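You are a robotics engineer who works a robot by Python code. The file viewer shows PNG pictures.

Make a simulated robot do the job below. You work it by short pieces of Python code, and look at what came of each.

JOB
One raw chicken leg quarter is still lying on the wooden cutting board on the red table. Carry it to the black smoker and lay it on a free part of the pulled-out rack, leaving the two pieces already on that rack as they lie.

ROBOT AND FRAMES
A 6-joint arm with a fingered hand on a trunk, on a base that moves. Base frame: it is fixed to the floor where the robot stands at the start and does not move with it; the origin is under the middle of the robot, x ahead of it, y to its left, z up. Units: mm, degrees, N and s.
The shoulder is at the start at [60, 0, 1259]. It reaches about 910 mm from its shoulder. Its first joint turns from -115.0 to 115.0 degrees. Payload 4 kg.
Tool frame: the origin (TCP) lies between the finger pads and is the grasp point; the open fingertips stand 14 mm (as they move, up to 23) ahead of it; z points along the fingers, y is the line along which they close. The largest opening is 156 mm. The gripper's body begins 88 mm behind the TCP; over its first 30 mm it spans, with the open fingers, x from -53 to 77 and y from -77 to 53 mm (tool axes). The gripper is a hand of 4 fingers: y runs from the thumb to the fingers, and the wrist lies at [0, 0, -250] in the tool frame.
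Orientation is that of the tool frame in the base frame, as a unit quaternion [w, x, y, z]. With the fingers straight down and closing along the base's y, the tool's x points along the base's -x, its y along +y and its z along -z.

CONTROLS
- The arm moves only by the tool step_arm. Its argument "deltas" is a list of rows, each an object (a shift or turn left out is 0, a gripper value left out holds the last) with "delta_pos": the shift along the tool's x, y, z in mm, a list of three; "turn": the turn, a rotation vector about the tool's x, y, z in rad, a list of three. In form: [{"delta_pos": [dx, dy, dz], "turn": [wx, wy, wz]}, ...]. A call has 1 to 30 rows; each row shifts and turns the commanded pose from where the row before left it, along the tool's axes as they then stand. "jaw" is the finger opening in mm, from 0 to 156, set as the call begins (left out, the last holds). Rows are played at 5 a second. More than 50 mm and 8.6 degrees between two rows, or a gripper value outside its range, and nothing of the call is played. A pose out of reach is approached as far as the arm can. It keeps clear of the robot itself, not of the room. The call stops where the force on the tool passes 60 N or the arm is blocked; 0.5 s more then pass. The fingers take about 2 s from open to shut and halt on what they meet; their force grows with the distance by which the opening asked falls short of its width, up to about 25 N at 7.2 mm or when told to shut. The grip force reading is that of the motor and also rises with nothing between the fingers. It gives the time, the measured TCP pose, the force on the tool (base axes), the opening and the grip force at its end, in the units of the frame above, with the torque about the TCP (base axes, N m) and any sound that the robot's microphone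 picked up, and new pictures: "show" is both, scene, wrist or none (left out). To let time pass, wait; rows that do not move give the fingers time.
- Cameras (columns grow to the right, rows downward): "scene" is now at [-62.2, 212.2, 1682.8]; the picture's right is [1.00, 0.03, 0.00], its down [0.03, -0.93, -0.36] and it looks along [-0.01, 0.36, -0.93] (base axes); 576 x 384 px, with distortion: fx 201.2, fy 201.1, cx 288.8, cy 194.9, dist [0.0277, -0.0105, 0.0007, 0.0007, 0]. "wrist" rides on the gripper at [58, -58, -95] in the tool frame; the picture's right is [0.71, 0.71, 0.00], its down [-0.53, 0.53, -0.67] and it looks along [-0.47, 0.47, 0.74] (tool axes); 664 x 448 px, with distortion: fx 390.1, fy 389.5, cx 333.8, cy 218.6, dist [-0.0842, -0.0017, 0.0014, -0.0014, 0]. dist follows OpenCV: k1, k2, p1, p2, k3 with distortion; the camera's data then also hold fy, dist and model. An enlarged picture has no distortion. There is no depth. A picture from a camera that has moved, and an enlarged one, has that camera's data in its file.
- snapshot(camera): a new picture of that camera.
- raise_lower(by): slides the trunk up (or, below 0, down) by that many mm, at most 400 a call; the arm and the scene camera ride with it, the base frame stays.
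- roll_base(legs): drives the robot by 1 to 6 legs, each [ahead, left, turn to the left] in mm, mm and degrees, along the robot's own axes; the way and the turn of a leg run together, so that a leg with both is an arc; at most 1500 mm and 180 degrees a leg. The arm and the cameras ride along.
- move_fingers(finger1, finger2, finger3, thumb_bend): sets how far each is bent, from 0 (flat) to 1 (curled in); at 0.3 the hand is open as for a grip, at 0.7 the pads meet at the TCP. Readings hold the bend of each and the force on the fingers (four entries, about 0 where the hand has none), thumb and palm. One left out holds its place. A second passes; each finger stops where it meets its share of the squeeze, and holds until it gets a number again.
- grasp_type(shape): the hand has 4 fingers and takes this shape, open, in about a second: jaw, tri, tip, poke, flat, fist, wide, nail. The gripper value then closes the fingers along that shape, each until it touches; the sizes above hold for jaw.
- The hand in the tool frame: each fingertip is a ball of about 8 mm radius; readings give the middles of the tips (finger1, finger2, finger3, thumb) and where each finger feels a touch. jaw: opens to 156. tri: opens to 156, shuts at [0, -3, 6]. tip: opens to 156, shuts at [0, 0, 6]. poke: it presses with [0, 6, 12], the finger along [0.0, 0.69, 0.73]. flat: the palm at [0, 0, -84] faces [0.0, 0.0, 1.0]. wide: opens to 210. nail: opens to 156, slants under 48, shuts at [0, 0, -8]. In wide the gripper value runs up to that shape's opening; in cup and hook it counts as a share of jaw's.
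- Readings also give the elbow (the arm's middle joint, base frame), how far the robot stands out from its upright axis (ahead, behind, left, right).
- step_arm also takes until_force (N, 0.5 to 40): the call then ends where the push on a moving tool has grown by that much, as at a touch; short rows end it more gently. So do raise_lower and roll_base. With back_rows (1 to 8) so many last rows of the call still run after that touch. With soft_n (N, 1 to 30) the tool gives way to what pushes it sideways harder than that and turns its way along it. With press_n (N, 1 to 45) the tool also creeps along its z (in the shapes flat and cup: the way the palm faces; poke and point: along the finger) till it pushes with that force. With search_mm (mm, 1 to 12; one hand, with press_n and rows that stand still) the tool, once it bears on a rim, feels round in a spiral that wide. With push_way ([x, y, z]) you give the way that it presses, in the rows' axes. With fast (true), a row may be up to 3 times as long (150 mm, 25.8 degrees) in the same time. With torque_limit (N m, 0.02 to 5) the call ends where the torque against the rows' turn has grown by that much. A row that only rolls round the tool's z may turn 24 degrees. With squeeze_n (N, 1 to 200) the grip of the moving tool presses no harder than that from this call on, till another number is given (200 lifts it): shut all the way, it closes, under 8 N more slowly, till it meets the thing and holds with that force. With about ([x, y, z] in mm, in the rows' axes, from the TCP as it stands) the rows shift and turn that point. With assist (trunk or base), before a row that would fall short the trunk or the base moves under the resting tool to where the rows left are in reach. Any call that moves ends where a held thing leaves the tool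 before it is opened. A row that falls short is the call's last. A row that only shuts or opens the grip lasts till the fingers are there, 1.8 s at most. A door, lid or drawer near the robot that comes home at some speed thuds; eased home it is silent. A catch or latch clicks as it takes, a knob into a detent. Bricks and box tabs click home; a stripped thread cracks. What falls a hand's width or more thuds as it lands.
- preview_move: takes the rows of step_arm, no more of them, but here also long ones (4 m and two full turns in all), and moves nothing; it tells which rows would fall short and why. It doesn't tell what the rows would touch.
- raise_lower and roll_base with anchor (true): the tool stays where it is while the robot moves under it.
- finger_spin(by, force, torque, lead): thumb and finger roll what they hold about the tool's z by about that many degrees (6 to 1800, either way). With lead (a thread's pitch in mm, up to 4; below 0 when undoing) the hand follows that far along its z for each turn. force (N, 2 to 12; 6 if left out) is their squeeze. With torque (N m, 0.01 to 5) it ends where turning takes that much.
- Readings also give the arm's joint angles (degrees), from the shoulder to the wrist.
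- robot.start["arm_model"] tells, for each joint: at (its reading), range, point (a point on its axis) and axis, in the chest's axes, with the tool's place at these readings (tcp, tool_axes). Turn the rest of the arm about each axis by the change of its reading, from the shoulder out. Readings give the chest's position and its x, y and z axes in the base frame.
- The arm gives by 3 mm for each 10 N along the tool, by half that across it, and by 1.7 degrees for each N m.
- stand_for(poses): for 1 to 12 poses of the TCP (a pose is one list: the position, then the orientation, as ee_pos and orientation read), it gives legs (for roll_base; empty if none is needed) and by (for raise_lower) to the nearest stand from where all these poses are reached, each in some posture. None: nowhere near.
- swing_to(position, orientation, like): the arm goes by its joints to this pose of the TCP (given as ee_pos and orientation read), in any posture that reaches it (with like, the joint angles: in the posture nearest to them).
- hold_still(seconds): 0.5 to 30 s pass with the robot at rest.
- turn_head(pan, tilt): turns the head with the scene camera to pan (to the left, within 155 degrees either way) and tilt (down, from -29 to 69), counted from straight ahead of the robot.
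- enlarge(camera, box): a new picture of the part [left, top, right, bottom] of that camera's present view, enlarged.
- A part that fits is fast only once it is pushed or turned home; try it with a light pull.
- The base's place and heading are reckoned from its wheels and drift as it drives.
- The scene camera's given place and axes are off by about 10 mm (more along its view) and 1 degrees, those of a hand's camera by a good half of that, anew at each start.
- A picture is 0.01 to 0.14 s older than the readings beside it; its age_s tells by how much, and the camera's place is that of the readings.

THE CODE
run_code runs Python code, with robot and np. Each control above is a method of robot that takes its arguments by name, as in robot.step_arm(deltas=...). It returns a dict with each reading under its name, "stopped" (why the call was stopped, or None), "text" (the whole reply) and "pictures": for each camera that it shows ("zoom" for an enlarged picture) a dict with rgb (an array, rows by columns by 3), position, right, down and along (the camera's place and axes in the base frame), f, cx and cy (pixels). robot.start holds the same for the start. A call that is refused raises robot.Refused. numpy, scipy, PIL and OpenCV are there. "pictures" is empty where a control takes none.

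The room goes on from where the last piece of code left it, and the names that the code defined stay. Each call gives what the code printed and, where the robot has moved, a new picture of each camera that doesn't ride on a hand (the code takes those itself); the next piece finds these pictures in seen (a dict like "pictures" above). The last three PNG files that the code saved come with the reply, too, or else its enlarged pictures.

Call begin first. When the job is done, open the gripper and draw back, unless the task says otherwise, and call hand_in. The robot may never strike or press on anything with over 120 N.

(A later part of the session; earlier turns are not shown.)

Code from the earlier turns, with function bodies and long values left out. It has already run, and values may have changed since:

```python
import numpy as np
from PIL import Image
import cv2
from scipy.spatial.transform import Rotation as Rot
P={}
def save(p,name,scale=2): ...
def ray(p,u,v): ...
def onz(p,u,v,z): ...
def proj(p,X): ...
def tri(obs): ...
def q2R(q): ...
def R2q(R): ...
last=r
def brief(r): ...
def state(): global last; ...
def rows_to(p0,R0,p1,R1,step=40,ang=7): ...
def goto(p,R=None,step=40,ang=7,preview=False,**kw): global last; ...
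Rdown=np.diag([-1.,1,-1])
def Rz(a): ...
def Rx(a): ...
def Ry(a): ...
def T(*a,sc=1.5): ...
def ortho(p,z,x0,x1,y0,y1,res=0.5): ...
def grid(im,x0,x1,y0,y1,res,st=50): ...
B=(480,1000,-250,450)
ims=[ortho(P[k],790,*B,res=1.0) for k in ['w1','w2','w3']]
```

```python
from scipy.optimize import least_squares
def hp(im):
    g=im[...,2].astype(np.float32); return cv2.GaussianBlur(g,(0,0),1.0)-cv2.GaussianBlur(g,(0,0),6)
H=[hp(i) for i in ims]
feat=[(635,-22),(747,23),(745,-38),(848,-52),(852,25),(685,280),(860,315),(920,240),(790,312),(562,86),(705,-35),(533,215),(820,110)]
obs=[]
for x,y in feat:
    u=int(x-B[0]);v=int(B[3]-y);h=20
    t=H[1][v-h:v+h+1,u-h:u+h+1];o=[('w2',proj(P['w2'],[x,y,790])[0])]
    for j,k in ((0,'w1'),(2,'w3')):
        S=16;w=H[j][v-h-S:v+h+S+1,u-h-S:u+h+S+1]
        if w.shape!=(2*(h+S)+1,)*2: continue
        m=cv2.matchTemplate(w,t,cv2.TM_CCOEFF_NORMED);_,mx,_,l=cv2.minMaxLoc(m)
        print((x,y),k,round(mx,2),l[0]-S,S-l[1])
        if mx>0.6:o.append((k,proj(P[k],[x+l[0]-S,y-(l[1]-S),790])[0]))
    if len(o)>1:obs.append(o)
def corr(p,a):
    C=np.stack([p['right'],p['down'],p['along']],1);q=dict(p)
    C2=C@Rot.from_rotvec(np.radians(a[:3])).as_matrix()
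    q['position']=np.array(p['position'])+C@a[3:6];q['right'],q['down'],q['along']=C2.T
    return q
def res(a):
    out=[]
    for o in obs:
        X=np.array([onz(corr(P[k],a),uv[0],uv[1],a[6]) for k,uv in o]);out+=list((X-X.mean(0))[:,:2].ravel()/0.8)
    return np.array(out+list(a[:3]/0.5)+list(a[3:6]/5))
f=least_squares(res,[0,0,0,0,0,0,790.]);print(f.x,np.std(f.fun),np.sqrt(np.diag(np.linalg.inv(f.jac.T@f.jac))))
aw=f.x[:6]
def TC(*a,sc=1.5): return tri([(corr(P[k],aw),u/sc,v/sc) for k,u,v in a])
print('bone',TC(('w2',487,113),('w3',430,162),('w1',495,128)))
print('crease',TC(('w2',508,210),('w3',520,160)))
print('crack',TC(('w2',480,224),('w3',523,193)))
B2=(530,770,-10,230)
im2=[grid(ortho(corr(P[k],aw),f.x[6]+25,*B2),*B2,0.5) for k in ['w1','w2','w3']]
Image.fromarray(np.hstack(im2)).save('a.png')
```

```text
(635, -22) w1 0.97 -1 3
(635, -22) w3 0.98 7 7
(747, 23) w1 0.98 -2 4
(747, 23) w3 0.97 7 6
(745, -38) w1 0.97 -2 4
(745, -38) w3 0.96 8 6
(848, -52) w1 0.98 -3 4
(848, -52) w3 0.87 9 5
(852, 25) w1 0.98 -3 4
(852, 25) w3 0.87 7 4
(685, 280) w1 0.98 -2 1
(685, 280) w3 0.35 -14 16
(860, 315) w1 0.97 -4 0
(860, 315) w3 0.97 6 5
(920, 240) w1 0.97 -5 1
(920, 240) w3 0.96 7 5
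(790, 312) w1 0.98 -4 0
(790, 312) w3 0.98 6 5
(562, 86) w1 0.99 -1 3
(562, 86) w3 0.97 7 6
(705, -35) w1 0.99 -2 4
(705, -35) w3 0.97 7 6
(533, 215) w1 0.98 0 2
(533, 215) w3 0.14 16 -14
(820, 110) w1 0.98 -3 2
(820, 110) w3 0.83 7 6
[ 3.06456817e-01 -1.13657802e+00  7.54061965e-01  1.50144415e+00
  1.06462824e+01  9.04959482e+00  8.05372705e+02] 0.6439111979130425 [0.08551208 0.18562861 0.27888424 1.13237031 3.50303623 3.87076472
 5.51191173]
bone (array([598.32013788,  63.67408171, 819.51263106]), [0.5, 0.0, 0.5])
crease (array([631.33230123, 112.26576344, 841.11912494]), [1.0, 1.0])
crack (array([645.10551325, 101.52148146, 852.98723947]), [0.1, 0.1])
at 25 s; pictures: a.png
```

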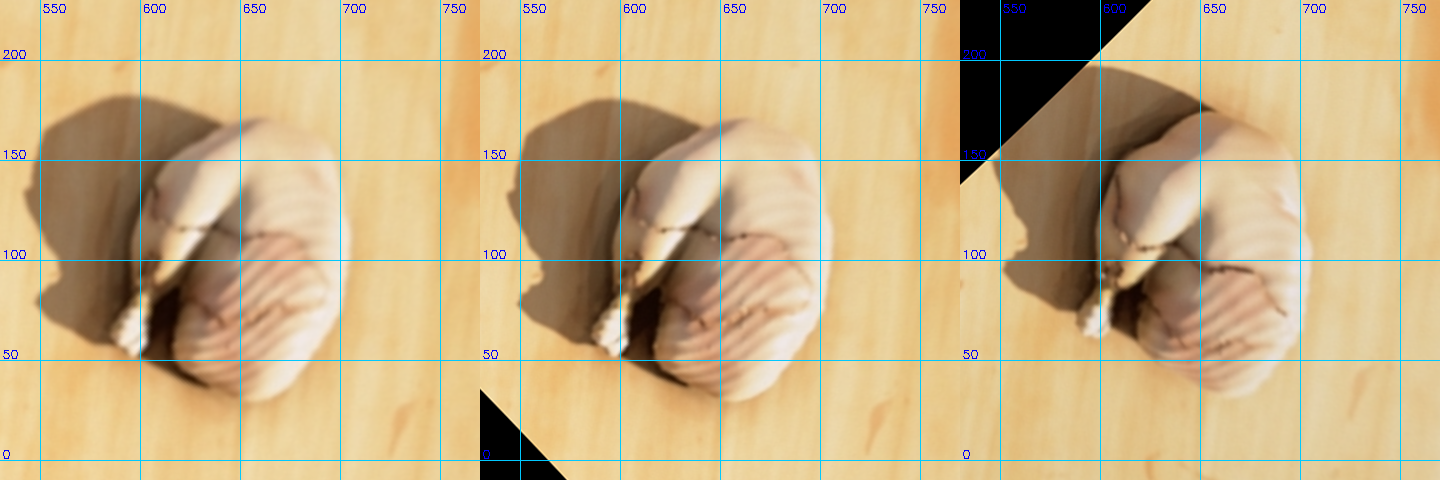

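```python
Rg=Rz(-22)@Rdown
goto([650,103,960],Rg,preview=True)
goto([650,103,960],Rg)
state()
r=robot.snapshot(camera='wrist');P['w4']=r['pictures']['wrist'];save(P['w4'],'a.png',1.5)
R=q2R(last['orientation']);p=np.array(last['ee_pos'])
tips=np.array(last['fingertips'])@R.T+p
print(proj(P['w4'],tips)*1.5,proj(corr(P['w4'],aw),tips)*1.5)
im2=[grid(ortho(q,830,*B2),*B2,0.5) for q in [P['w4'],corr(P['w4'],aw)]]
Image.fromarray(np.hstack(im2)).save('b.png')
```

```text
10 every row is in reach
fingertips at the last pose, as now bent (base frame): [[571.0, 135.0, 956.0], [683.0, 183.0, 956.0], [731.0, 71.0, 956.0], [619.0, 23.0, 956.0]]
{'time': 27.9, 'stopped': None, 'ee_pos': [650.6, 101.6, 961.3], 'orientation': [0.0, 0.19, 0.982, 0.001], 'contact_force': [-0.1, 0.2, 0.9], 'moment': [0.0, 0.0, 0.0], 'finger_gap': 156.0, 'grip_force': 0.1, 'bend': [0.3, 0.3, 0.3, 0.3], 'finger forces': [0.0, 0.0, 0.1, 0.1, 0.0, 0.0], 'joint angles': [-9.7, 61.1, 0.0, 62.8, 0.2, 56.1, -58.5], 'elbow': [344.3, 48.5, 1377.5], 'robot x, y, heading': [-0.3, -0.5, -0.1]}
[[864.08398099  17.23147965]
 [703.59251923 453.56490067]
 [292.35643799 457.10409349]
 [126.22539086  12.29453884]] [[888.74234913 -79.30144255]
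 [723.91040752 423.67365719]
 [289.33048438 431.77028594]
 [100.19968789 -65.27761523]]
at 28 s; pictures: scene, a.png, b.png
```

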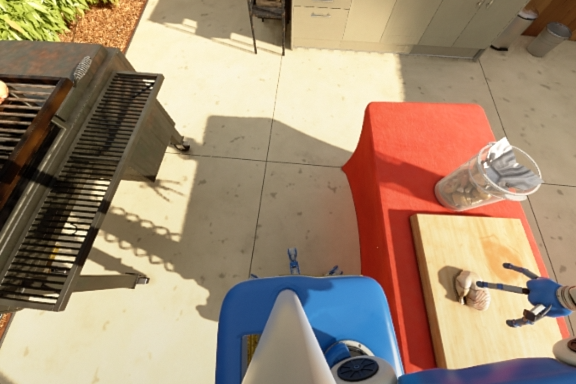

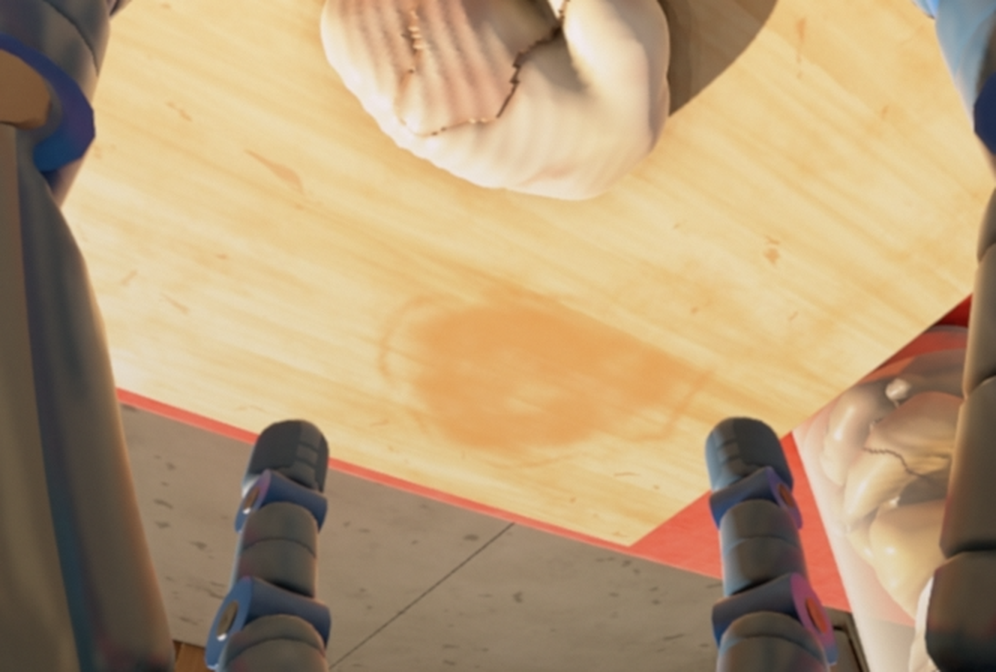

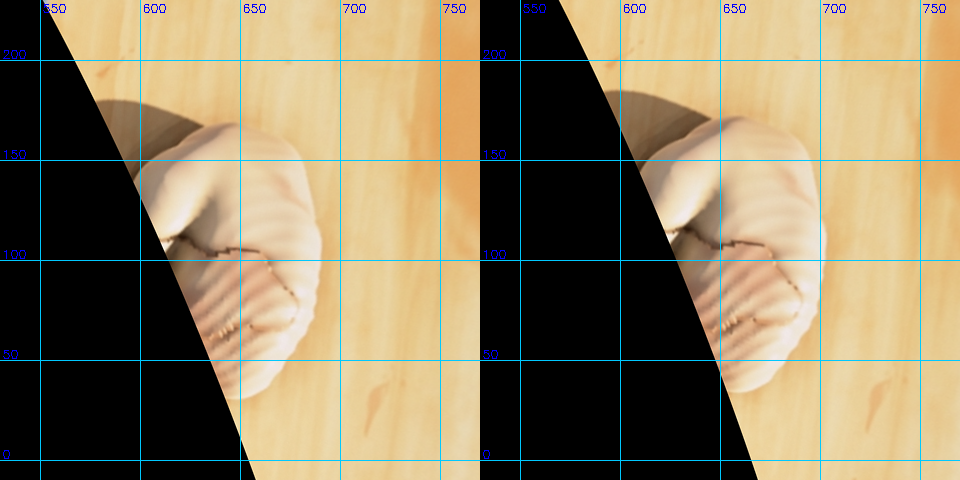

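```python
last=robot.grasp_type(shape='wide');print(last['fingertips'],last['finger_gap'])
goto([646,102,880],Rg,jaw=180,step=25,show='wrist');print(last['fingertips']);P['w5']=last['pictures']['wrist'];save(P['w5'],'a.png',1.5)
z=robot.enlarge(camera='scene',box=[420,245,540,335]);save(z['pictures']['zoom'],'b.png',1.5)
```

```text
[[114.8, -0.5, -10.1], [-0.4, 113.1, -10.9], [-112.4, -0.6, -11.0], [-0.1, -112.2, -13.5]] 209.7
{'time': 30.6, 'stopped': None, 'ee_pos': [643.9, 102.0, 882.2], 'orientation': [0.0, 0.191, 0.982, 0.001], 'contact_force': [0.6, -0.4, 0.4], 'moment': [-0.01, 0.01, -0.02], 'finger_gap': 179.8, 'grip_force': 0.0, 'bend': [0.21, 0.2, 0.2, 0.12], 'finger forces': [0.1, 0.0, 0.0, 0.0, 0.0, 0.1], 'joint angles': [-9.8, 69.9, 0.0, 60.6, 0.2, 49.5, -58.3], 'elbow': [358.4, 50.9, 1329.9], 'robot x, y, heading': [-0.3, -0.5, -0.1]}
[[97.6, -0.1, -0.2], [0.0, 97.5, -0.8], [-98.4, 0.1, -1.2], [0.1, -97.1, -0.8]]
at 31 s; pictures: scene, a.png, b.png
```

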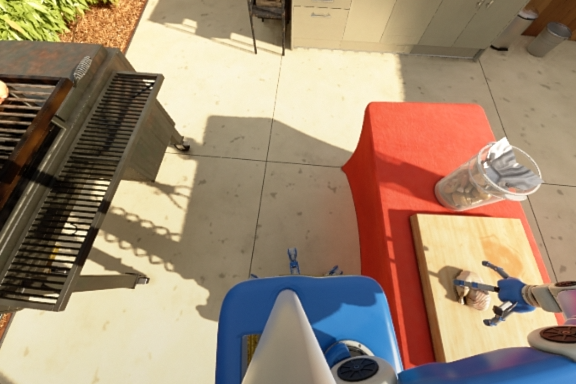

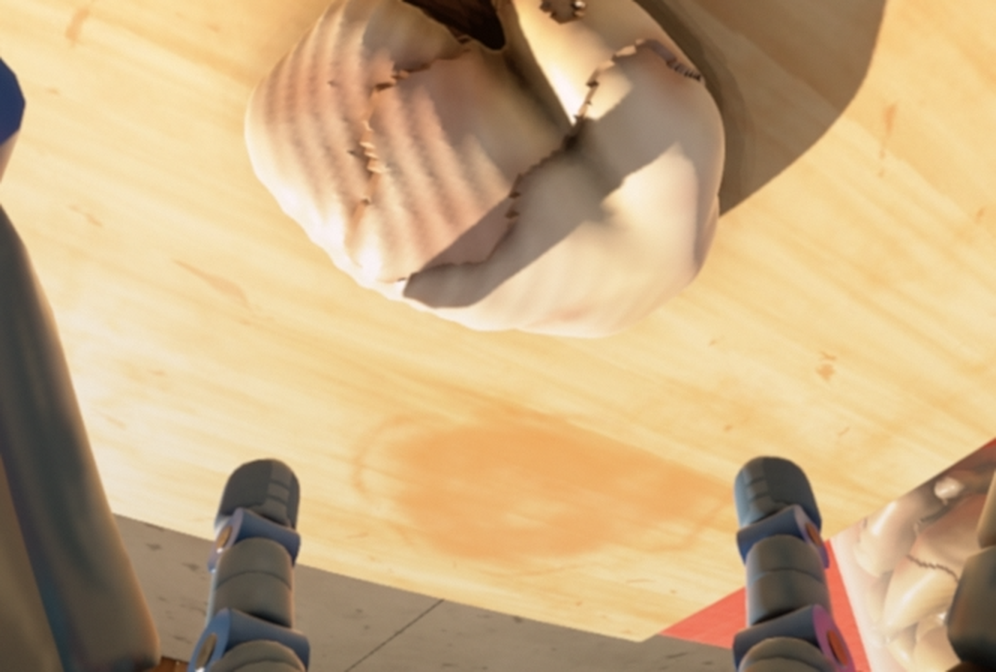

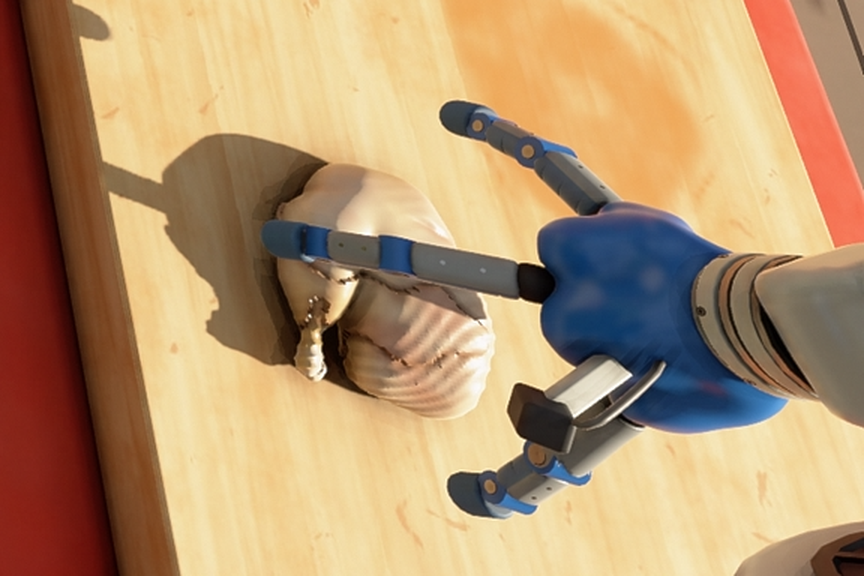

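```python
goto([646,102,785],Rg,step=5,until_force=3,show='wrist');print(last['text']);P['w6']=last['pictures']['wrist'];save(P['w6'],'a.png',1.5)
z=robot.enlarge(camera='scene',box=[420,245,540,335]);save(z['pictures']['zoom'],'b.png',1.5)
```

```text
{'time': 34.7, 'stopped': "stopped in row 18: the force on the tool changed by as much as was asked; the commanded pose now lies on the row's line, as far along as the tool got", 'ee_pos': [647.9, 103.3, 803.7], 'orientation': [0.001, 0.191, 0.982, -0.001], 'contact_force': [-0.1, 0.1, 0.8], 'moment': [0.08, 0.04, 0.02], 'finger_gap': 180.5, 'grip_force': 0.0, 'bend': [0.2, 0.2, 0.2, 0.13], 'finger forces': [0.5, 0.4, 0.1, 0.1, 0.1, 0.0], 'joint angles': [-10.0, 83.1, 0.0, 48.8, -0.3, 48.2, -57.8], 'elbow': [367.6, 50.5, 1259.5], 'robot x, y, heading': [-0.3, -0.5, -0.1]}
  >> touch: [[97.9, 0.1, 6.4], -, -, -]
time: 34.7
ee_pos: [647.9, 103.3, 803.7]
orientation: [0.001, 0.191, 0.982, -0.001]
contact_force: [-0.1, 0.1, 0.8]
moment: [0.08, 0.04, 0.02]
finger_gap: 180.5
grip_force: 0.0
shape: wide
bend: [0.2, 0.2, 0.2, 0.13]
finger forces: [0.5, 0.4, 0.1, 0.1, 0.1, 0.0]
fingertips: [[97.8, 0.3, -0.8], [0.0, 97.5, -0.8], [-98.4, 0.1, -1.2], [-0.4, -98.6, -0.6]]
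touch: [[97.9, 0.1, 6.4], -, -, -]
joint angles: [-10.0, 83.1, 0.0, 48.8, -0.3, 48.2, -57.8]
elbow: [367.6, 50.5, 1259.5]
joints allow a turn about the tool's z of: [230.0, -110.0]
trunk travel left (down, up): [-814.0, 176.0]
robot x, y, heading: [-0.3, -0.5, -0.1]
stands out: [751.0, 324.0, 393.0, 372.0]
chest position: [-0.2, -0.3, 1258.0]
chest axes: [[1.0, 0.0, 0.0004], [0.0, 1.0, 0.0002], [-0.0004, -0.0002, 1.0]]
head pan, tilt: [85.1, 68.8]
stopped in row 18: the force on the tool changed by as much as was asked; the commanded pose now lies on the row's line, as far along as the tool got
at 35 s; pictures: scene, a.png, b.png
```

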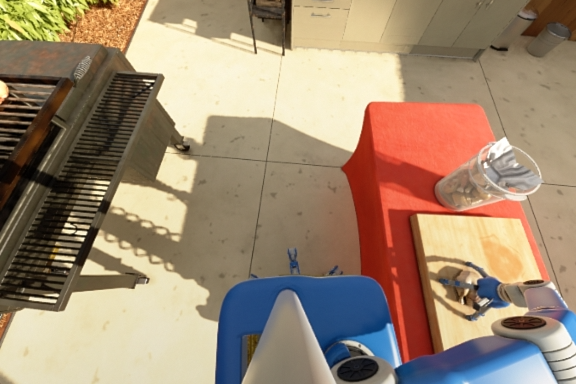

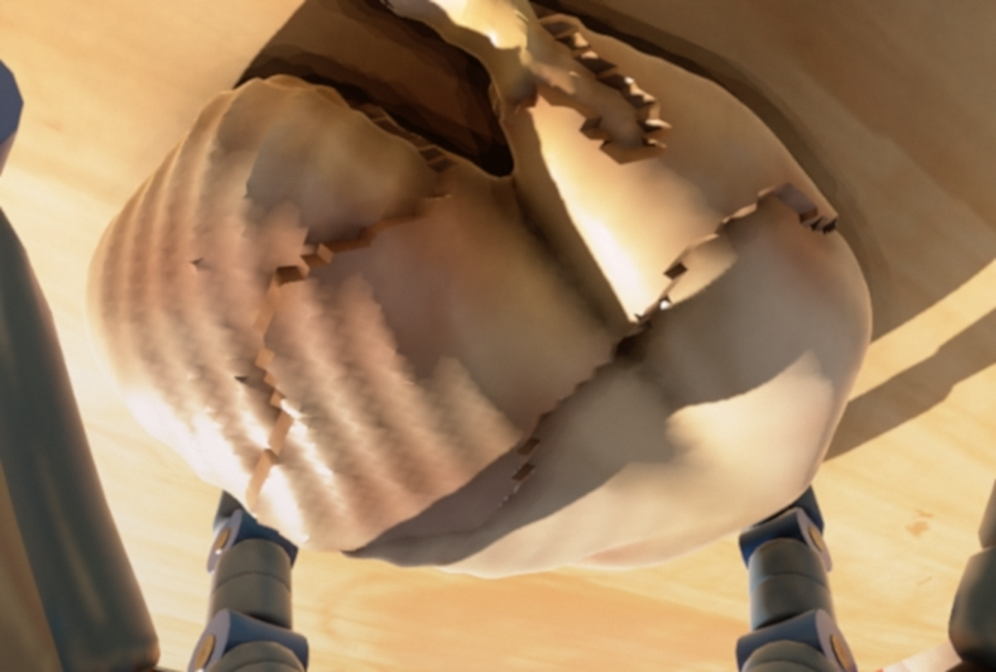

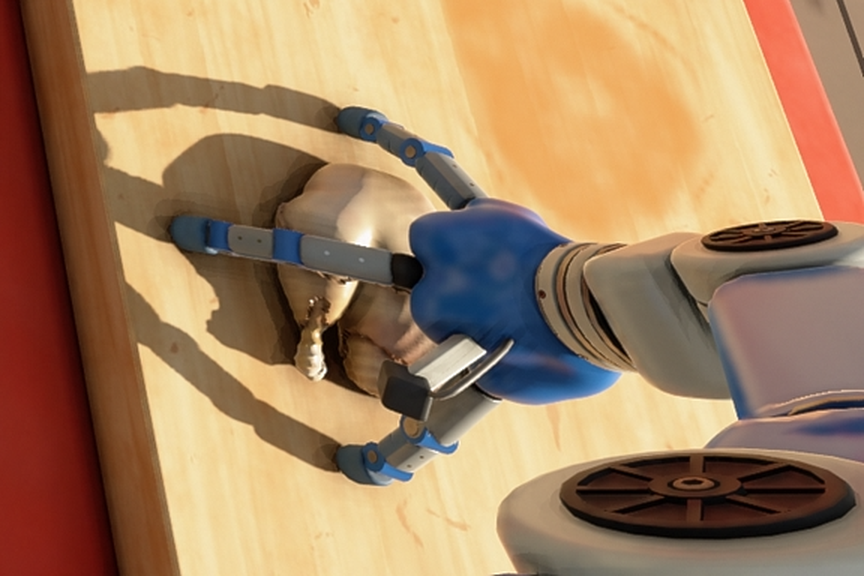

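```python
goto([646,103,820],Rg,step=8)
Z=[{'delta_pos':[0,0,0]}]
last=robot.step_arm(deltas=Z*4,jaw=150);brief(last);print(last['fingertips'])
last=robot.step_arm(deltas=Z*10,jaw=0,squeeze_n=14,show='wrist');print(last['text']);save(last['pictures']['wrist'],'a.png',1.5)
z=robot.enlarge(camera='scene',box=[420,245,540,335]);save(z['pictures']['zoom'],'b.png',1.5)
```

```text
{'time': 35.7, 'stopped': None, 'ee_pos': [647.1, 101.8, 818.5], 'orientation': [0.001, 0.191, 0.982, -0.002], 'contact_force': [0.5, 0.5, 0.2], 'moment': [0.01, -0.01, 0.02], 'finger_gap': 181.1, 'grip_force': 0.2, 'bend': [0.2, 0.21, 0.2, 0.13], 'finger forces': [0.0, 0.1, 0.0, 0.0, 0.0, 0.0], 'joint angles': [-10.0, 79.8, 0.0, 52.5, -0.5, 47.8, -57.7], 'elbow': [366.0, 53.1, 1278.6], 'robot x, y, heading': [-0.3, -0.5, -0.1]}
{'time': 37.5, 'stopped': None, 'ee_pos': [646.8, 101.8, 818.5], 'orientation': [0.001, 0.191, 0.982, -0.002], 'contact_force': [0.7, 0.2, -0.3], 'moment': [-0.01, -0.02, -0.03], 'finger_gap': 149.8, 'grip_force': 0.1, 'bend': [0.32, 0.31, 0.32, 0.32], 'finger forces': [0.1, 0.0, 0.0, 0.0, 0.0, 0.0], 'joint angles': [-10.0, 79.7, 0.0, 52.7, -0.5, 47.7, -57.7], 'elbow': [366.0, 53.1, 1278.6], 'robot x, y, heading': [-0.3, -0.5, -0.1]}
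[[82.2, -0.3, 6.0], [0.6, 83.5, 5.7], [-81.6, 0.0, 7.3], [0.2, -82.0, 6.9]]
time: 41.5
ee_pos: [646.6, 101.8, 818.0]
orientation: [0.0, 0.191, 0.982, -0.004]
contact_force: [0.0, 0.1, -0.2]
mean force: [-0.28, 0.86, -0.09]
moment: [-0.09, 0.05, 0.0]
finger_gap: 99.7
grip_force: 14.0
shape: wide
bend: [0.52, 0.42, 0.45, 0.44]
finger forces: [0.0, 0.1, 0.0, 0.0, 0.1, 0.0]
fingertips: [[42.6, -0.3, 6.4], [0.0, 63.3, 7.1], [-55.9, 0.4, 5.7], [0.2, -57.2, 5.6]]
joint angles: [-10.0, 79.8, 0.0, 52.6, -0.6, 47.8, -57.6]
elbow: [366.0, 53.1, 1278.6]
joints allow a turn about the tool's z of: [230.0, -110.0]
trunk travel left (down, up): [-814.0, 176.0]
robot x, y, heading: [-0.3, -0.5, -0.1]
stands out: [726.0, 324.0, 393.0, 372.0]
chest position: [0.4, 0.0, 1258.0]
chest axes: [[1.0, 0.0, -0.0001], [0.0, 1.0, -0.0001], [0.0001, 0.0001, 1.0]]
head pan, tilt: [85.1, 68.8]
at 42 s; pictures: scene, a.png, b.png
```

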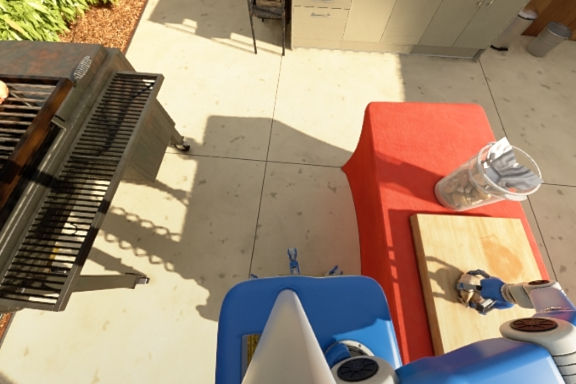

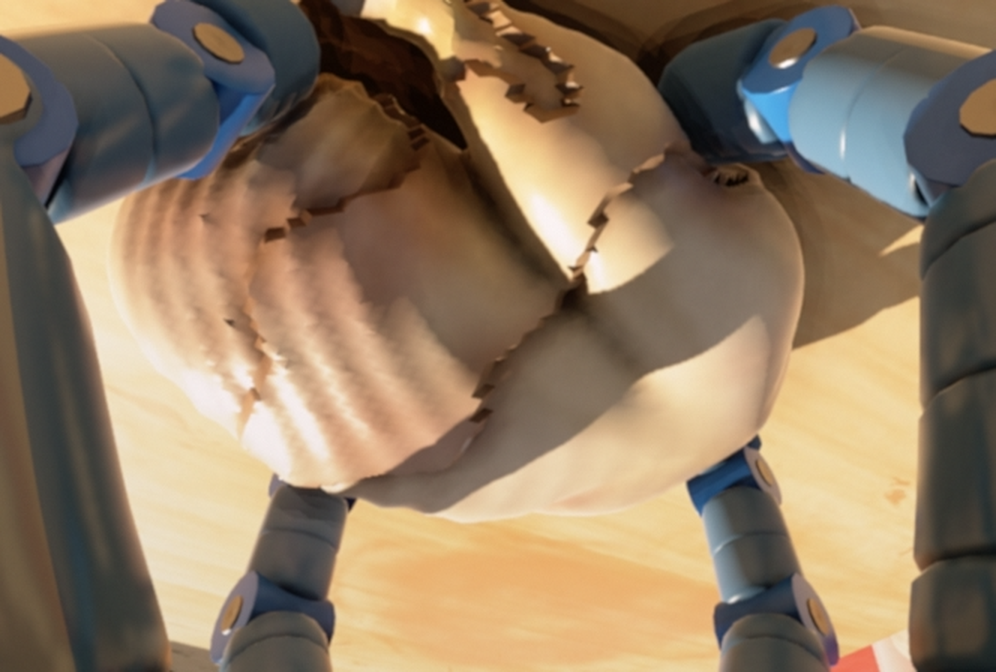

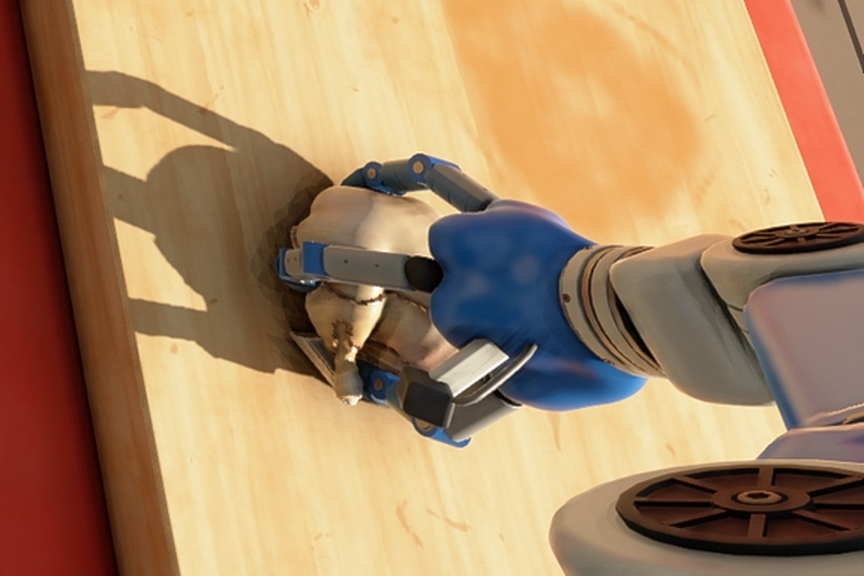

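```python
last=robot.step_arm(deltas=Z*5,jaw=140);brief(last);print(last['fingertips'])
last=robot.step_arm(deltas=[{'delta_pos':[0,0,1.4]}]*4,until_force=3);brief(last);print(last['fingertips'])
last=robot.step_arm(deltas=Z*10,jaw=0,squeeze_n=16);brief(last);print(last['fingertips'])
last=robot.step_arm(deltas=[{'delta_pos':[0,0,-5]}]*8+Z*4,show='wrist');print(last['text']);save(last['pictures']['wrist'],'a.png',1.5)
z=robot.enlarge(camera='scene',box=[420,245,540,335]);save(z['pictures']['zoom'],'b.png',1.5)
```

```text
{'time': 44.1, 'stopped': None, 'ee_pos': [646.8, 101.8, 818.5], 'orientation': [0.001, 0.192, 0.981, -0.003], 'contact_force': [0.2, 0.1, 0.8], 'moment': [0.03, 0.02, -0.03], 'finger_gap': 139.2, 'grip_force': 0.0, 'bend': [0.34, 0.34, 0.34, 0.34], 'finger forces': [0.1, 0.0, 0.0, 0.1, 0.0, 0.1], 'joint angles': [-10.0, 79.7, 0.0, 52.7, -0.5, 47.7, -57.7], 'elbow': [366.0, 53.1, 1278.6], 'robot x, y, heading': [-0.3, -0.5, -0.1]}
[[78.3, 0.5, 5.6], [0.4, 77.1, 6.1], [-77.9, 0.4, 6.3], [0.3, -77.1, 5.9]]
{'time': 45.5, 'stopped': None, 'ee_pos': [647.3, 101.0, 813.8], 'orientation': [0.0, 0.191, 0.982, -0.003], 'contact_force': [-0.6, 0.1, 0.4], 'moment': [0.04, 0.0, 0.01], 'finger_gap': 139.2, 'grip_force': 0.2, 'bend': [0.34, 0.34, 0.34, 0.34], 'finger forces': [0.0, 0.0, 0.0, 0.0, 0.1, 0.1], 'joint angles': [-10.0, 80.7, 0.0, 51.7, -0.5, 47.7, -57.7], 'elbow': [364.5, 49.5, 1274.1], 'robot x, y, heading': [-0.3, -0.5, -0.1]}
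[[78.3, 0.5, 5.6], [0.4, 77.1, 6.1], [-77.9, 0.4, 6.3], [0.3, -77.1, 5.9]]
{'time': 48.8, 'stopped': None, 'ee_pos': [646.8, 101.4, 814.5], 'orientation': [0.0, 0.191, 0.982, -0.003], 'contact_force': [-1.5, 0.1, -0.4], 'moment': [0.01, 0.0, 0.0], 'finger_gap': 103.3, 'grip_force': 0.0, 'bend': [0.5, 0.39, 0.42, 0.43], 'finger forces': [0.0, 0.0, 0.0, 0.0, 0.0, 0.0], 'joint angles': [-10.0, 80.7, 0.0, 51.5, -0.5, 47.9, -57.7], 'elbow': [364.5, 49.5, 1274.1], 'robot x, y, heading': [-0.3, -0.5, -0.1]}
[[46.5, 0.0, 6.9], [0.2, 69.3, 6.1], [-62.4, 0.3, 6.2], [-0.1, -61.4, 6.3]]
time: 51.7
ee_pos: [646.9, 102.2, 854.2]
orientation: [-0.001, 0.19, 0.982, -0.003]
contact_force: [-0.6, 0.0, -2.8]
mean force: [-0.22, -0.08, -3.89]
moment: [0.05, 0.05, -0.02]
finger_gap: 55.1
grip_force: 15.7
shape: wide
bend: [0.65, 0.55, 0.53, 0.56]
finger forces: [0.0, 0.1, 0.1, 0.1, 0.1, 0.0]
fingertips: [[18.7, -3.7, 3.5], [2.4, 39.0, 4.8], [-41.7, 2.3, 5.8], [0.1, -30.3, 3.8]]
joint angles: [-10.0, 74.2, 0.0, 57.1, -0.4, 48.8, -57.8]
elbow: [364.9, 53.6, 1307.8]
joints allow a turn about the tool's z of: [230.0, -110.0]
trunk travel left (down, up): [-814.0, 176.0]
robot x, y, heading: [-0.3, -0.5, -0.1]
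stands out: [722.0, 324.0, 393.0, 372.0]
chest position: [0.7, 0.0, 1258.0]
chest axes: [[1.0, 0.0, -0.0003], [0.0, 1.0, -0.0001], [0.0003, 0.0001, 1.0]]
head pan, tilt: [85.1, 68.8]
at 52 s; pictures: scene, a.png, b.png
```

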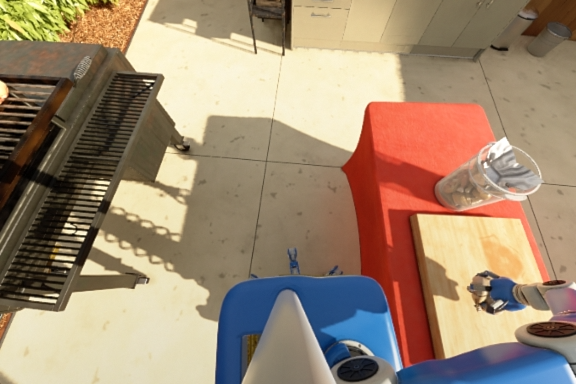

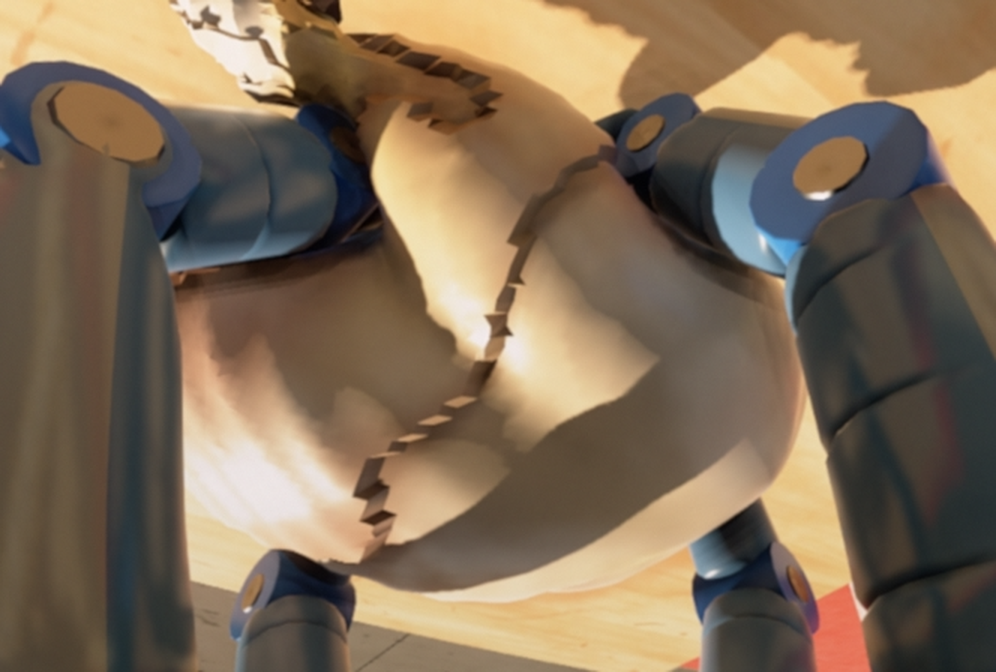

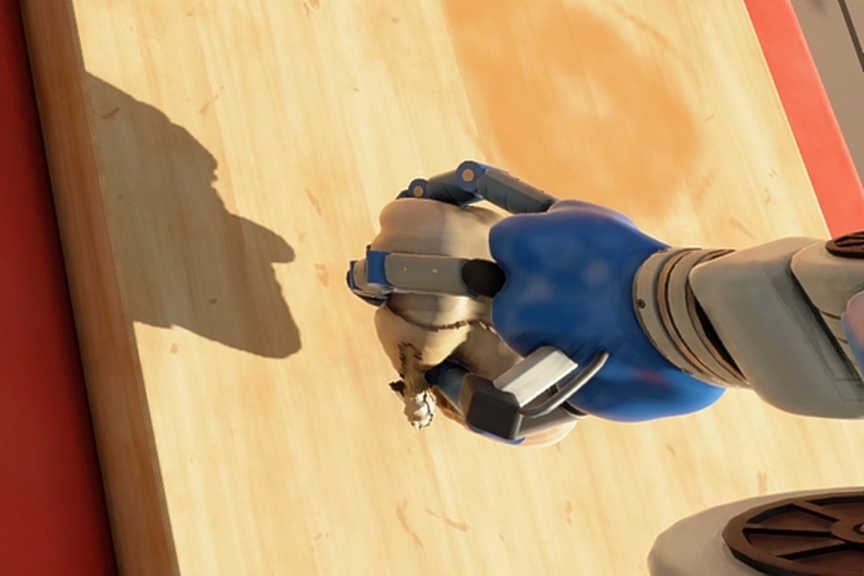

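```python
last=robot.hold_still(seconds=2);brief(last);print(last['fingertips'],last.get('mean force'))
goto([640,102,930],Rg,step=12);print(last['fingertips'])
last=robot.hold_still(seconds=1);print(last['fingertips'],last.get('mean force'),last['finger_gap'])
r=robot.snapshot(camera='wrist');save(r['pictures']['wrist'],'a.png',1.5)
z=robot.enlarge(camera='scene',box=[440,250,560,340]);save(z['pictures']['zoom'],'b.png',1.5)
```

```text
{'time': 53.7, 'stopped': None, 'ee_pos': [646.9, 102.2, 854.2], 'orientation': [-0.001, 0.19, 0.982, -0.003], 'contact_force': [-0.1, -0.4, -4.2], 'moment': [0.06, 0.08, 0.03], 'finger_gap': 51.3, 'grip_force': 16.5, 'bend': [0.67, 0.57, 0.54, 0.57], 'finger forces': [0.0, 0.0, 0.0, 0.0, 0.0, 0.0], 'joint angles': [-10.0, 74.2, 0.0, 57.1, -0.4, 48.8, -57.8], 'elbow': [364.9, 53.6, 1307.8], 'robot x, y, heading': [-0.3, -0.5, -0.1]}
[[15.0, -2.9, 3.9], [2.5, 34.5, 3.9], [-40.2, 2.4, 5.7], [0.1, -28.4, 4.3]] [0.01, -0.05, -3.98]
{'time': 55.6, 'stopped': None, 'ee_pos': [638.8, 102.7, 928.3], 'orientation': [-0.002, 0.191, 0.982, 0.003], 'contact_force': [0.4, -0.2, -3.1], 'moment': [0.06, 0.08, -0.03], 'finger_gap': 49.6, 'grip_force': 16.0, 'bend': [0.68, 0.58, 0.54, 0.58], 'finger forces': [0.1, 0.2, 0.2, 0.0, 0.0, 0.1], 'joint angles': [-9.9, 62.5, 0.0, 66.1, 0.4, 51.5, -58.3], 'elbow': [348.2, 50.7, 1369.3], 'robot x, y, heading': [-0.3, -0.5, -0.1]}
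[[14.2, -1.8, 3.5], [2.2, 33.3, 3.2], [-38.6, 3.3, 5.8], [-0.3, -27.9, 4.0]]
[[12.8, -2.3, 2.9], [2.1, 32.8, 4.2], [-38.6, 3.3, 5.8], [-0.3, -27.9, 4.0]] [0.23, -0.1, -4.51] 49.1
at 57 s; pictures: scene, a.png, b.png
```

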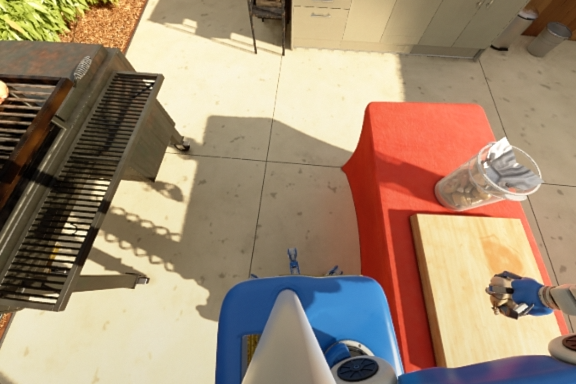

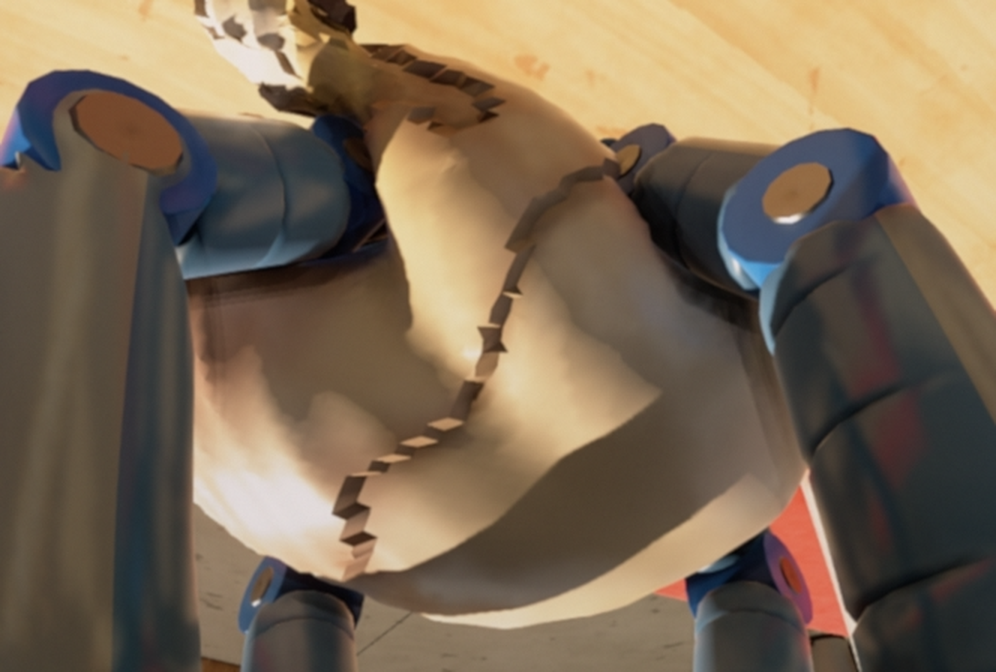

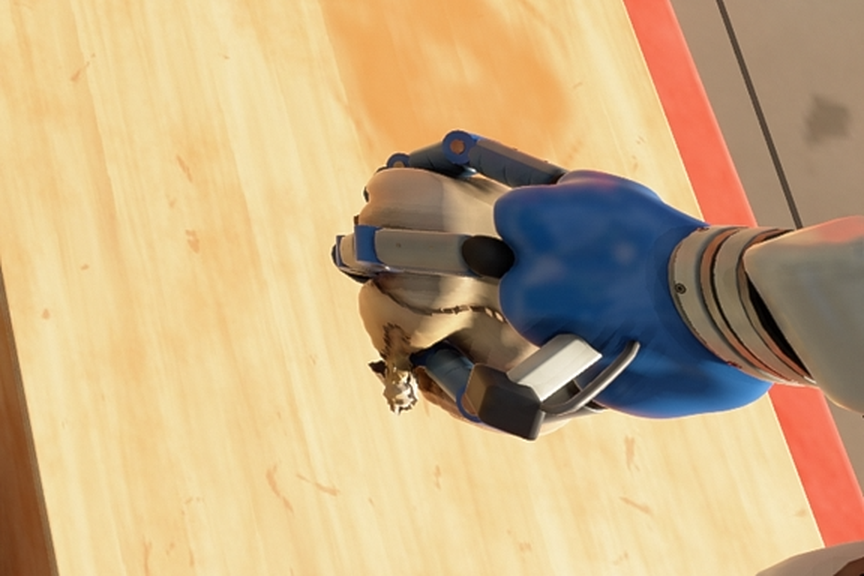

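```python
def hold_ok(r): print('   hold:',r['finger_gap'],r['grip_force'],r['fingertips'],r.get('mean force'))
o=goto([520,100,1300],Rg,step=22,preview=True)
if 'would fall short' not in o['text']:
    goto([520,100,1300],Rg,step=22);hold_ok(last)
    o=goto([400,330,1330],Rz(10)@Rdown,step=22,preview=True)
    if 'would fall short' not in o['text'] and not last['stopped']:
        goto([400,330,1330],Rz(10)@Rdown,step=22);hold_ok(last)
        goto([130,440,1330],Rz(50)@Rdown,step=22,preview=True)
```

```text
18 every row is in reach
fingertips at the last pose, as now bent (base frame): [[506.0, 103.0, 1299.0], [530.0, 131.0, 1298.0], [556.0, 88.0, 1296.0], [509.0, 74.0, 1298.0]]
{'time': 60.8, 'stopped': None, 'ee_pos': [519.2, 97.9, 1302.1], 'orientation': [0.001, 0.192, 0.981, -0.001], 'contact_force': [0.8, 0.8, -3.5], 'moment': [0.02, 0.03, 0.02], 'finger_gap': 46.3, 'grip_force': 15.8, 'bend': [0.7, 0.59, 0.55, 0.58], 'finger forces': [0.0, 0.0, 0.0, 0.0, 0.0, 0.0], 'joint angles': [-12.2, 15.4, 0.0, 79.8, -0.1, 84.8, -55.8], 'elbow': [173.4, 26.2, 1549.7], 'robot x, y, heading': [-0.3, -0.5, -0.1]}
   hold: 46.3 15.8 [[12.0, -1.7, 3.2], [2.1, 31.2, 4.2], [-37.5, 4.8, 6.0], [0.8, -26.8, 3.9]] None
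12 every row is in reach
fingertips at the last pose, as now bent (base frame): [[387.0, 327.0, 1327.0], [391.0, 362.0, 1326.0], [435.0, 342.0, 1324.0], [404.0, 305.0, 1326.0]]
{'time': 63.6, 'stopped': None, 'ee_pos': [399.4, 329.0, 1328.7], 'orientation': [-0.002, -0.089, 0.996, -0.001], 'contact_force': [0.3, 0.2, -5.5], 'moment': [0.06, 0.08, -0.01], 'finger_gap': 46.6, 'grip_force': 16.4, 'bend': [0.7, 0.59, 0.55, 0.58], 'finger forces': [0.0, 0.0, 0.1, 0.0, 0.1, 0.0], 'joint angles': [-44.2, 16.8, 0.0, 73.5, 0.0, 89.9, -56.0], 'elbow': [150.3, 87.6, 1546.2], 'robot x, y, heading': [-0.3, -0.5, -0.1]}
   hold: 46.6 16.4 [[12.0, -1.7, 3.2], [1.3, 31.0, 4.1], [-37.5, 4.8, 6.0], [0.1, -26.3, 2.9]] None
14 every row is in reach
fingertips at the last pose, as now bent (base frame): [[123.0, 432.0, 1327.0], [104.0, 461.0, 1326.0], [150.0, 473.0, 1324.0], [149.0, 425.0, 1327.0]]
at 64 s; pictures: scene
```

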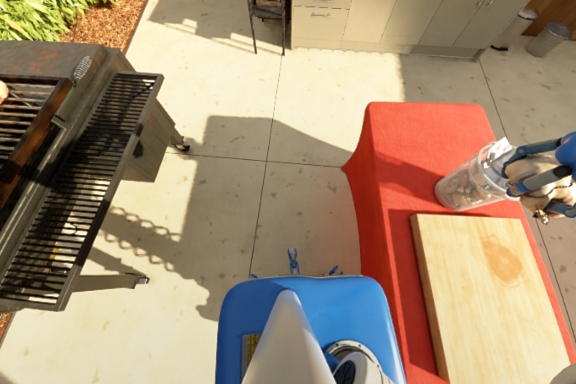

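```python
for n,uv in dict(cloth=(341,168),cloth2=(360,270),wheel1=(143,280),wheel2=(184,147)).items(): print(n,onz(P['s5'],*uv,0))
goto([150,440,1330],Rz(48)@Rdown,step=22);hold_ok(last)
last=robot.roll_base(legs=[[-170,0,0],[0,350,0]]);brief(last);hold_ok(last)
r=robot.turn_head(pan=155,tilt=45);P['s6']=r['pictures']['scene'];save(P['s6'],'a.png');print(P['s6']['position'])
```

```text
cloth [ 515.1408702  1091.93375382    0.        ]
cloth2 [499.36377842 190.29719974   0.        ]
wheel1 [-1165.67672022   265.32164235     0.        ]
wheel2 [-980.67424113 1453.58378276    0.        ]
{'time': 66.7, 'stopped': None, 'ee_pos': [149.8, 443.2, 1328.9], 'orientation': [0.004, -0.406, 0.914, 0.001], 'contact_force': [0.1, -0.4, -4.0], 'moment': [0.03, 0.03, -0.02], 'finger_gap': 46.5, 'grip_force': 15.9, 'bend': [0.7, 0.59, 0.56, 0.58], 'finger forces': [0.0, 0.0, 0.0, 0.1, 0.1, 0.0], 'joint angles': [-78.7, 11.8, 0.0, 80.1, -0.3, 87.7, -59.2], 'elbow': [77.6, 94.9, 1554.9], 'robot x, y, heading': [-0.3, -0.5, -0.1]}
   hold: 46.5 15.9 [[11.2, -1.2, 2.8], [1.3, 31.0, 4.1], [-37.5, 4.8, 6.0], [0.1, -26.3, 2.9]] None
{'time': 75.0, 'stopped': None, 'ee_pos': [-16.5, 792.6, 1329.1], 'orientation': [0.002, -0.403, 0.915, 0.0], 'contact_force': [0.1, -0.7, -3.6], 'moment': [-0.01, 0.07, -0.02], 'finger_gap': 46.3, 'grip_force': 16.4, 'bend': [0.7, 0.59, 0.56, 0.58], 'finger forces': [0.0, 0.0, 0.0, 0.0, 0.0, 0.1], 'joint angles': [-78.7, 12.0, 0.0, 79.9, -0.2, 88.0, -59.2], 'elbow': [-87.4, 451.4, 1554.3], 'robot x, y, heading': [-167.4, 354.3, -0.4]}
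   hold: 46.3 16.4 [[11.2, -1.2, 2.8], [1.3, 31.0, 4.1], [-35.9, 4.2, 5.7], [0.1, -26.3, 2.9]] None
[-310.7  543.3 1715.1]
at 77 s; pictures: scene, a.png
```

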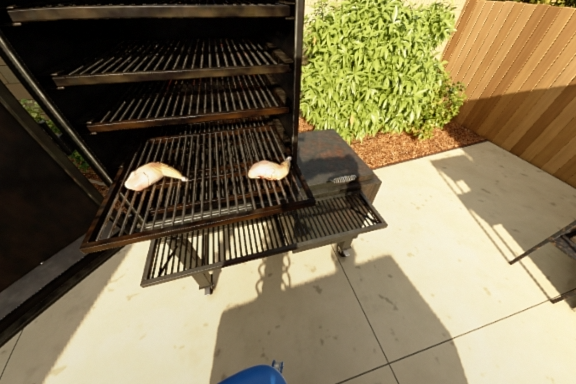

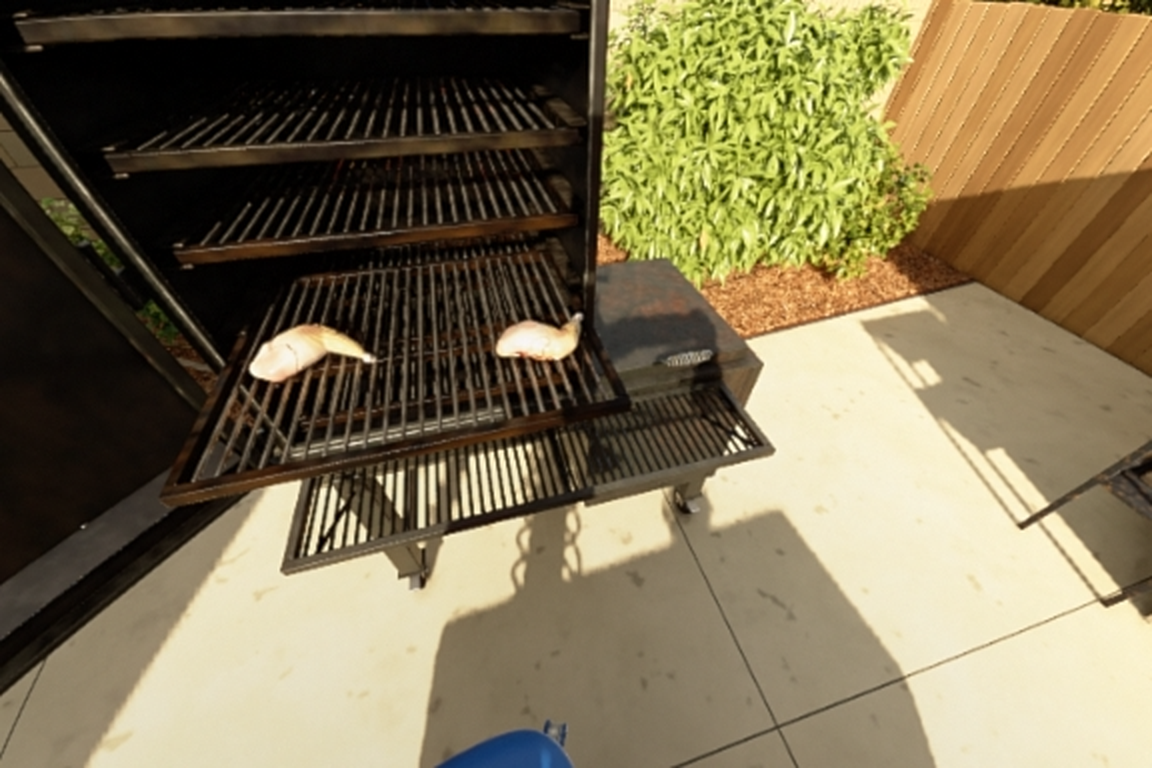

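```python
z=robot.enlarge(camera='scene',box=[70,85,340,265]);P['z6']=z['pictures']['zoom'];save(P['z6'],'a.png',2)
def T2(*a): 
    X,e=tri([(P[k],u/2,v/2) for k,u,v in a]);return np.round(X),e
print('rack FL',T2(('s2',378,362),('s6',162,494),('s3',782,370)))
print('rack FR',T2(('s2',694,295),('s6',629,399)))
print('bone L',T2(('s2',490,278),('s6',373,359),('s3',969,365)))
print('bone R',T2(('s2',639,246),('s6',579,316)))
print('R piece left end',T2(('s2',584,266),('s6',496,347)))
print('rack2 FL',T2(('s2',345,192),('s6',177,251),('s3',882,210)))
print('rack2 FR',T2(('s2',638,160),('s6',577,213)))
print('rack3 FL',T2(('s2',315,113),('s6',107,154),('s3',926,130)))
print('rack3 FR',T2(('s2',644,94),('s6',579,129)))
print('shelf FL',T2(('s2',419,459),('s6',282,571),('s3',733,464)))
print('shelf FR',T2(('s2',786,358),('s6',773,450)))
print('wheel',T2(('s2',474,520),('s6',417,586),('s3',717,543)))
```

```text
rack FL (array([-821.,  157., 1213.]), [4.8, 5.7, 9.1])
rack FR (array([-700.,  826., 1220.]), [0.6, 0.6])
bone L (array([-989.,  447., 1222.]), [5.3, 3.2, 7.7])
bone R (array([-942.,  847., 1232.]), [0.8, 0.8])
R piece left end (array([-907.,  659., 1241.]), [0.3, 0.3])
rack2 FL (array([-1175.,   220.,  1396.]), [6.0, 3.9, 8.9])
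rack2 FR (array([-1023.,   881.,  1409.]), [0.9, 0.9])
rack3 FL (array([-1171.,   222.,  1538.]), [4.8, 7.3, 11.0])
rack3 FR (array([-1047.,   897.,  1537.]), [1.2, 1.2])
shelf FL (array([-849.,  149.,  875.]), [3.5, 9.7, 12.6])
shelf FR (array([-658., 1260.,  878.]), [0.7, 0.7])
wheel (array([-1085.,   233.,    76.]), [7.4, 8.7, 15.8])
at 77 s; pictures: a.png
```

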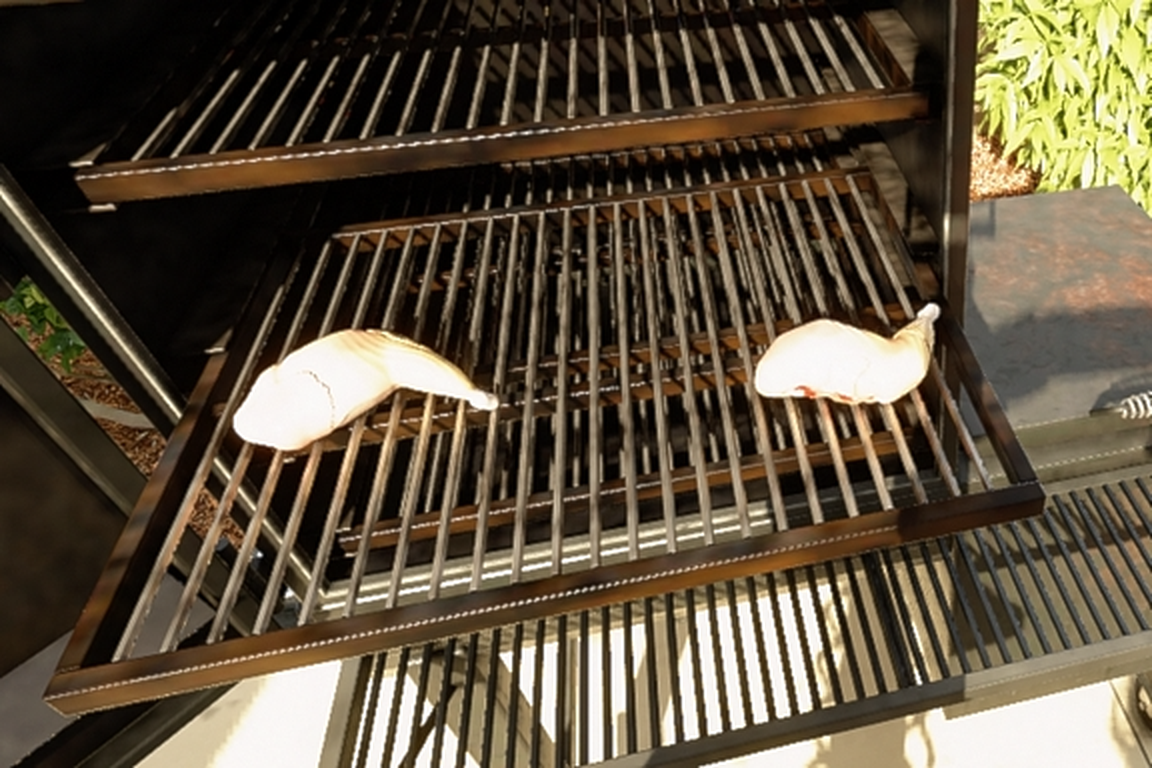

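```python
last=robot.raise_lower(by=110);brief(last)
robot.turn_head(pan=60,tilt=55)
last=robot.roll_base(legs=[[0,0,125]]);brief(last);hold_ok(last);print(last['stands out'])
P['s7']=last['pictures']['scene'];save(P['s7'],'a.png')
```

```text
{'time': 78.9, 'stopped': None, 'ee_pos': [-16.5, 795.2, 1438.2], 'orientation': [0.002, -0.403, 0.915, 0.0], 'contact_force': [0.0, -0.1, -3.9], 'moment': [-0.02, 0.09, -0.01], 'finger_gap': 46.3, 'grip_force': 15.9, 'bend': [0.7, 0.59, 0.56, 0.58], 'finger forces': [0.0, 0.1, 0.0, 0.0, 0.0, 0.0], 'joint angles': [-78.7, 12.0, 0.0, 79.8, -0.2, 88.1, -59.2], 'elbow': [-88.8, 450.5, 1663.0], 'robot x, y, heading': [-167.4, 354.6, -0.4]}
{'time': 95.2, 'stopped': None, 'ee_pos': [-616.6, 219.6, 1438.7], 'orientation': [-0.002, 0.998, -0.061, -0.002], 'contact_force': [0.0, 0.1, -3.6], 'moment': [-0.05, -0.05, -0.03], 'finger_gap': 45.8, 'grip_force': 15.3, 'bend': [0.7, 0.6, 0.56, 0.58], 'finger forces': [0.1, 0.1, 0.0, 0.0, 0.1, 0.0], 'joint angles': [-78.7, 12.0, 0.0, 79.7, -0.2, 88.2, -59.2], 'elbow': [-294.7, 358.2, 1661.8], 'robot x, y, heading': [-170.2, 353.9, 125.4]}
   hold: 45.8 15.3 [[9.7, -2.0, 3.0], [2.3, 29.9, 4.1], [-35.9, 4.2, 5.7], [0.1, -26.3, 2.9]] None
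[328.0, 335.0, 505.0, 373.0]
at 95 s; pictures: scene, a.png
```

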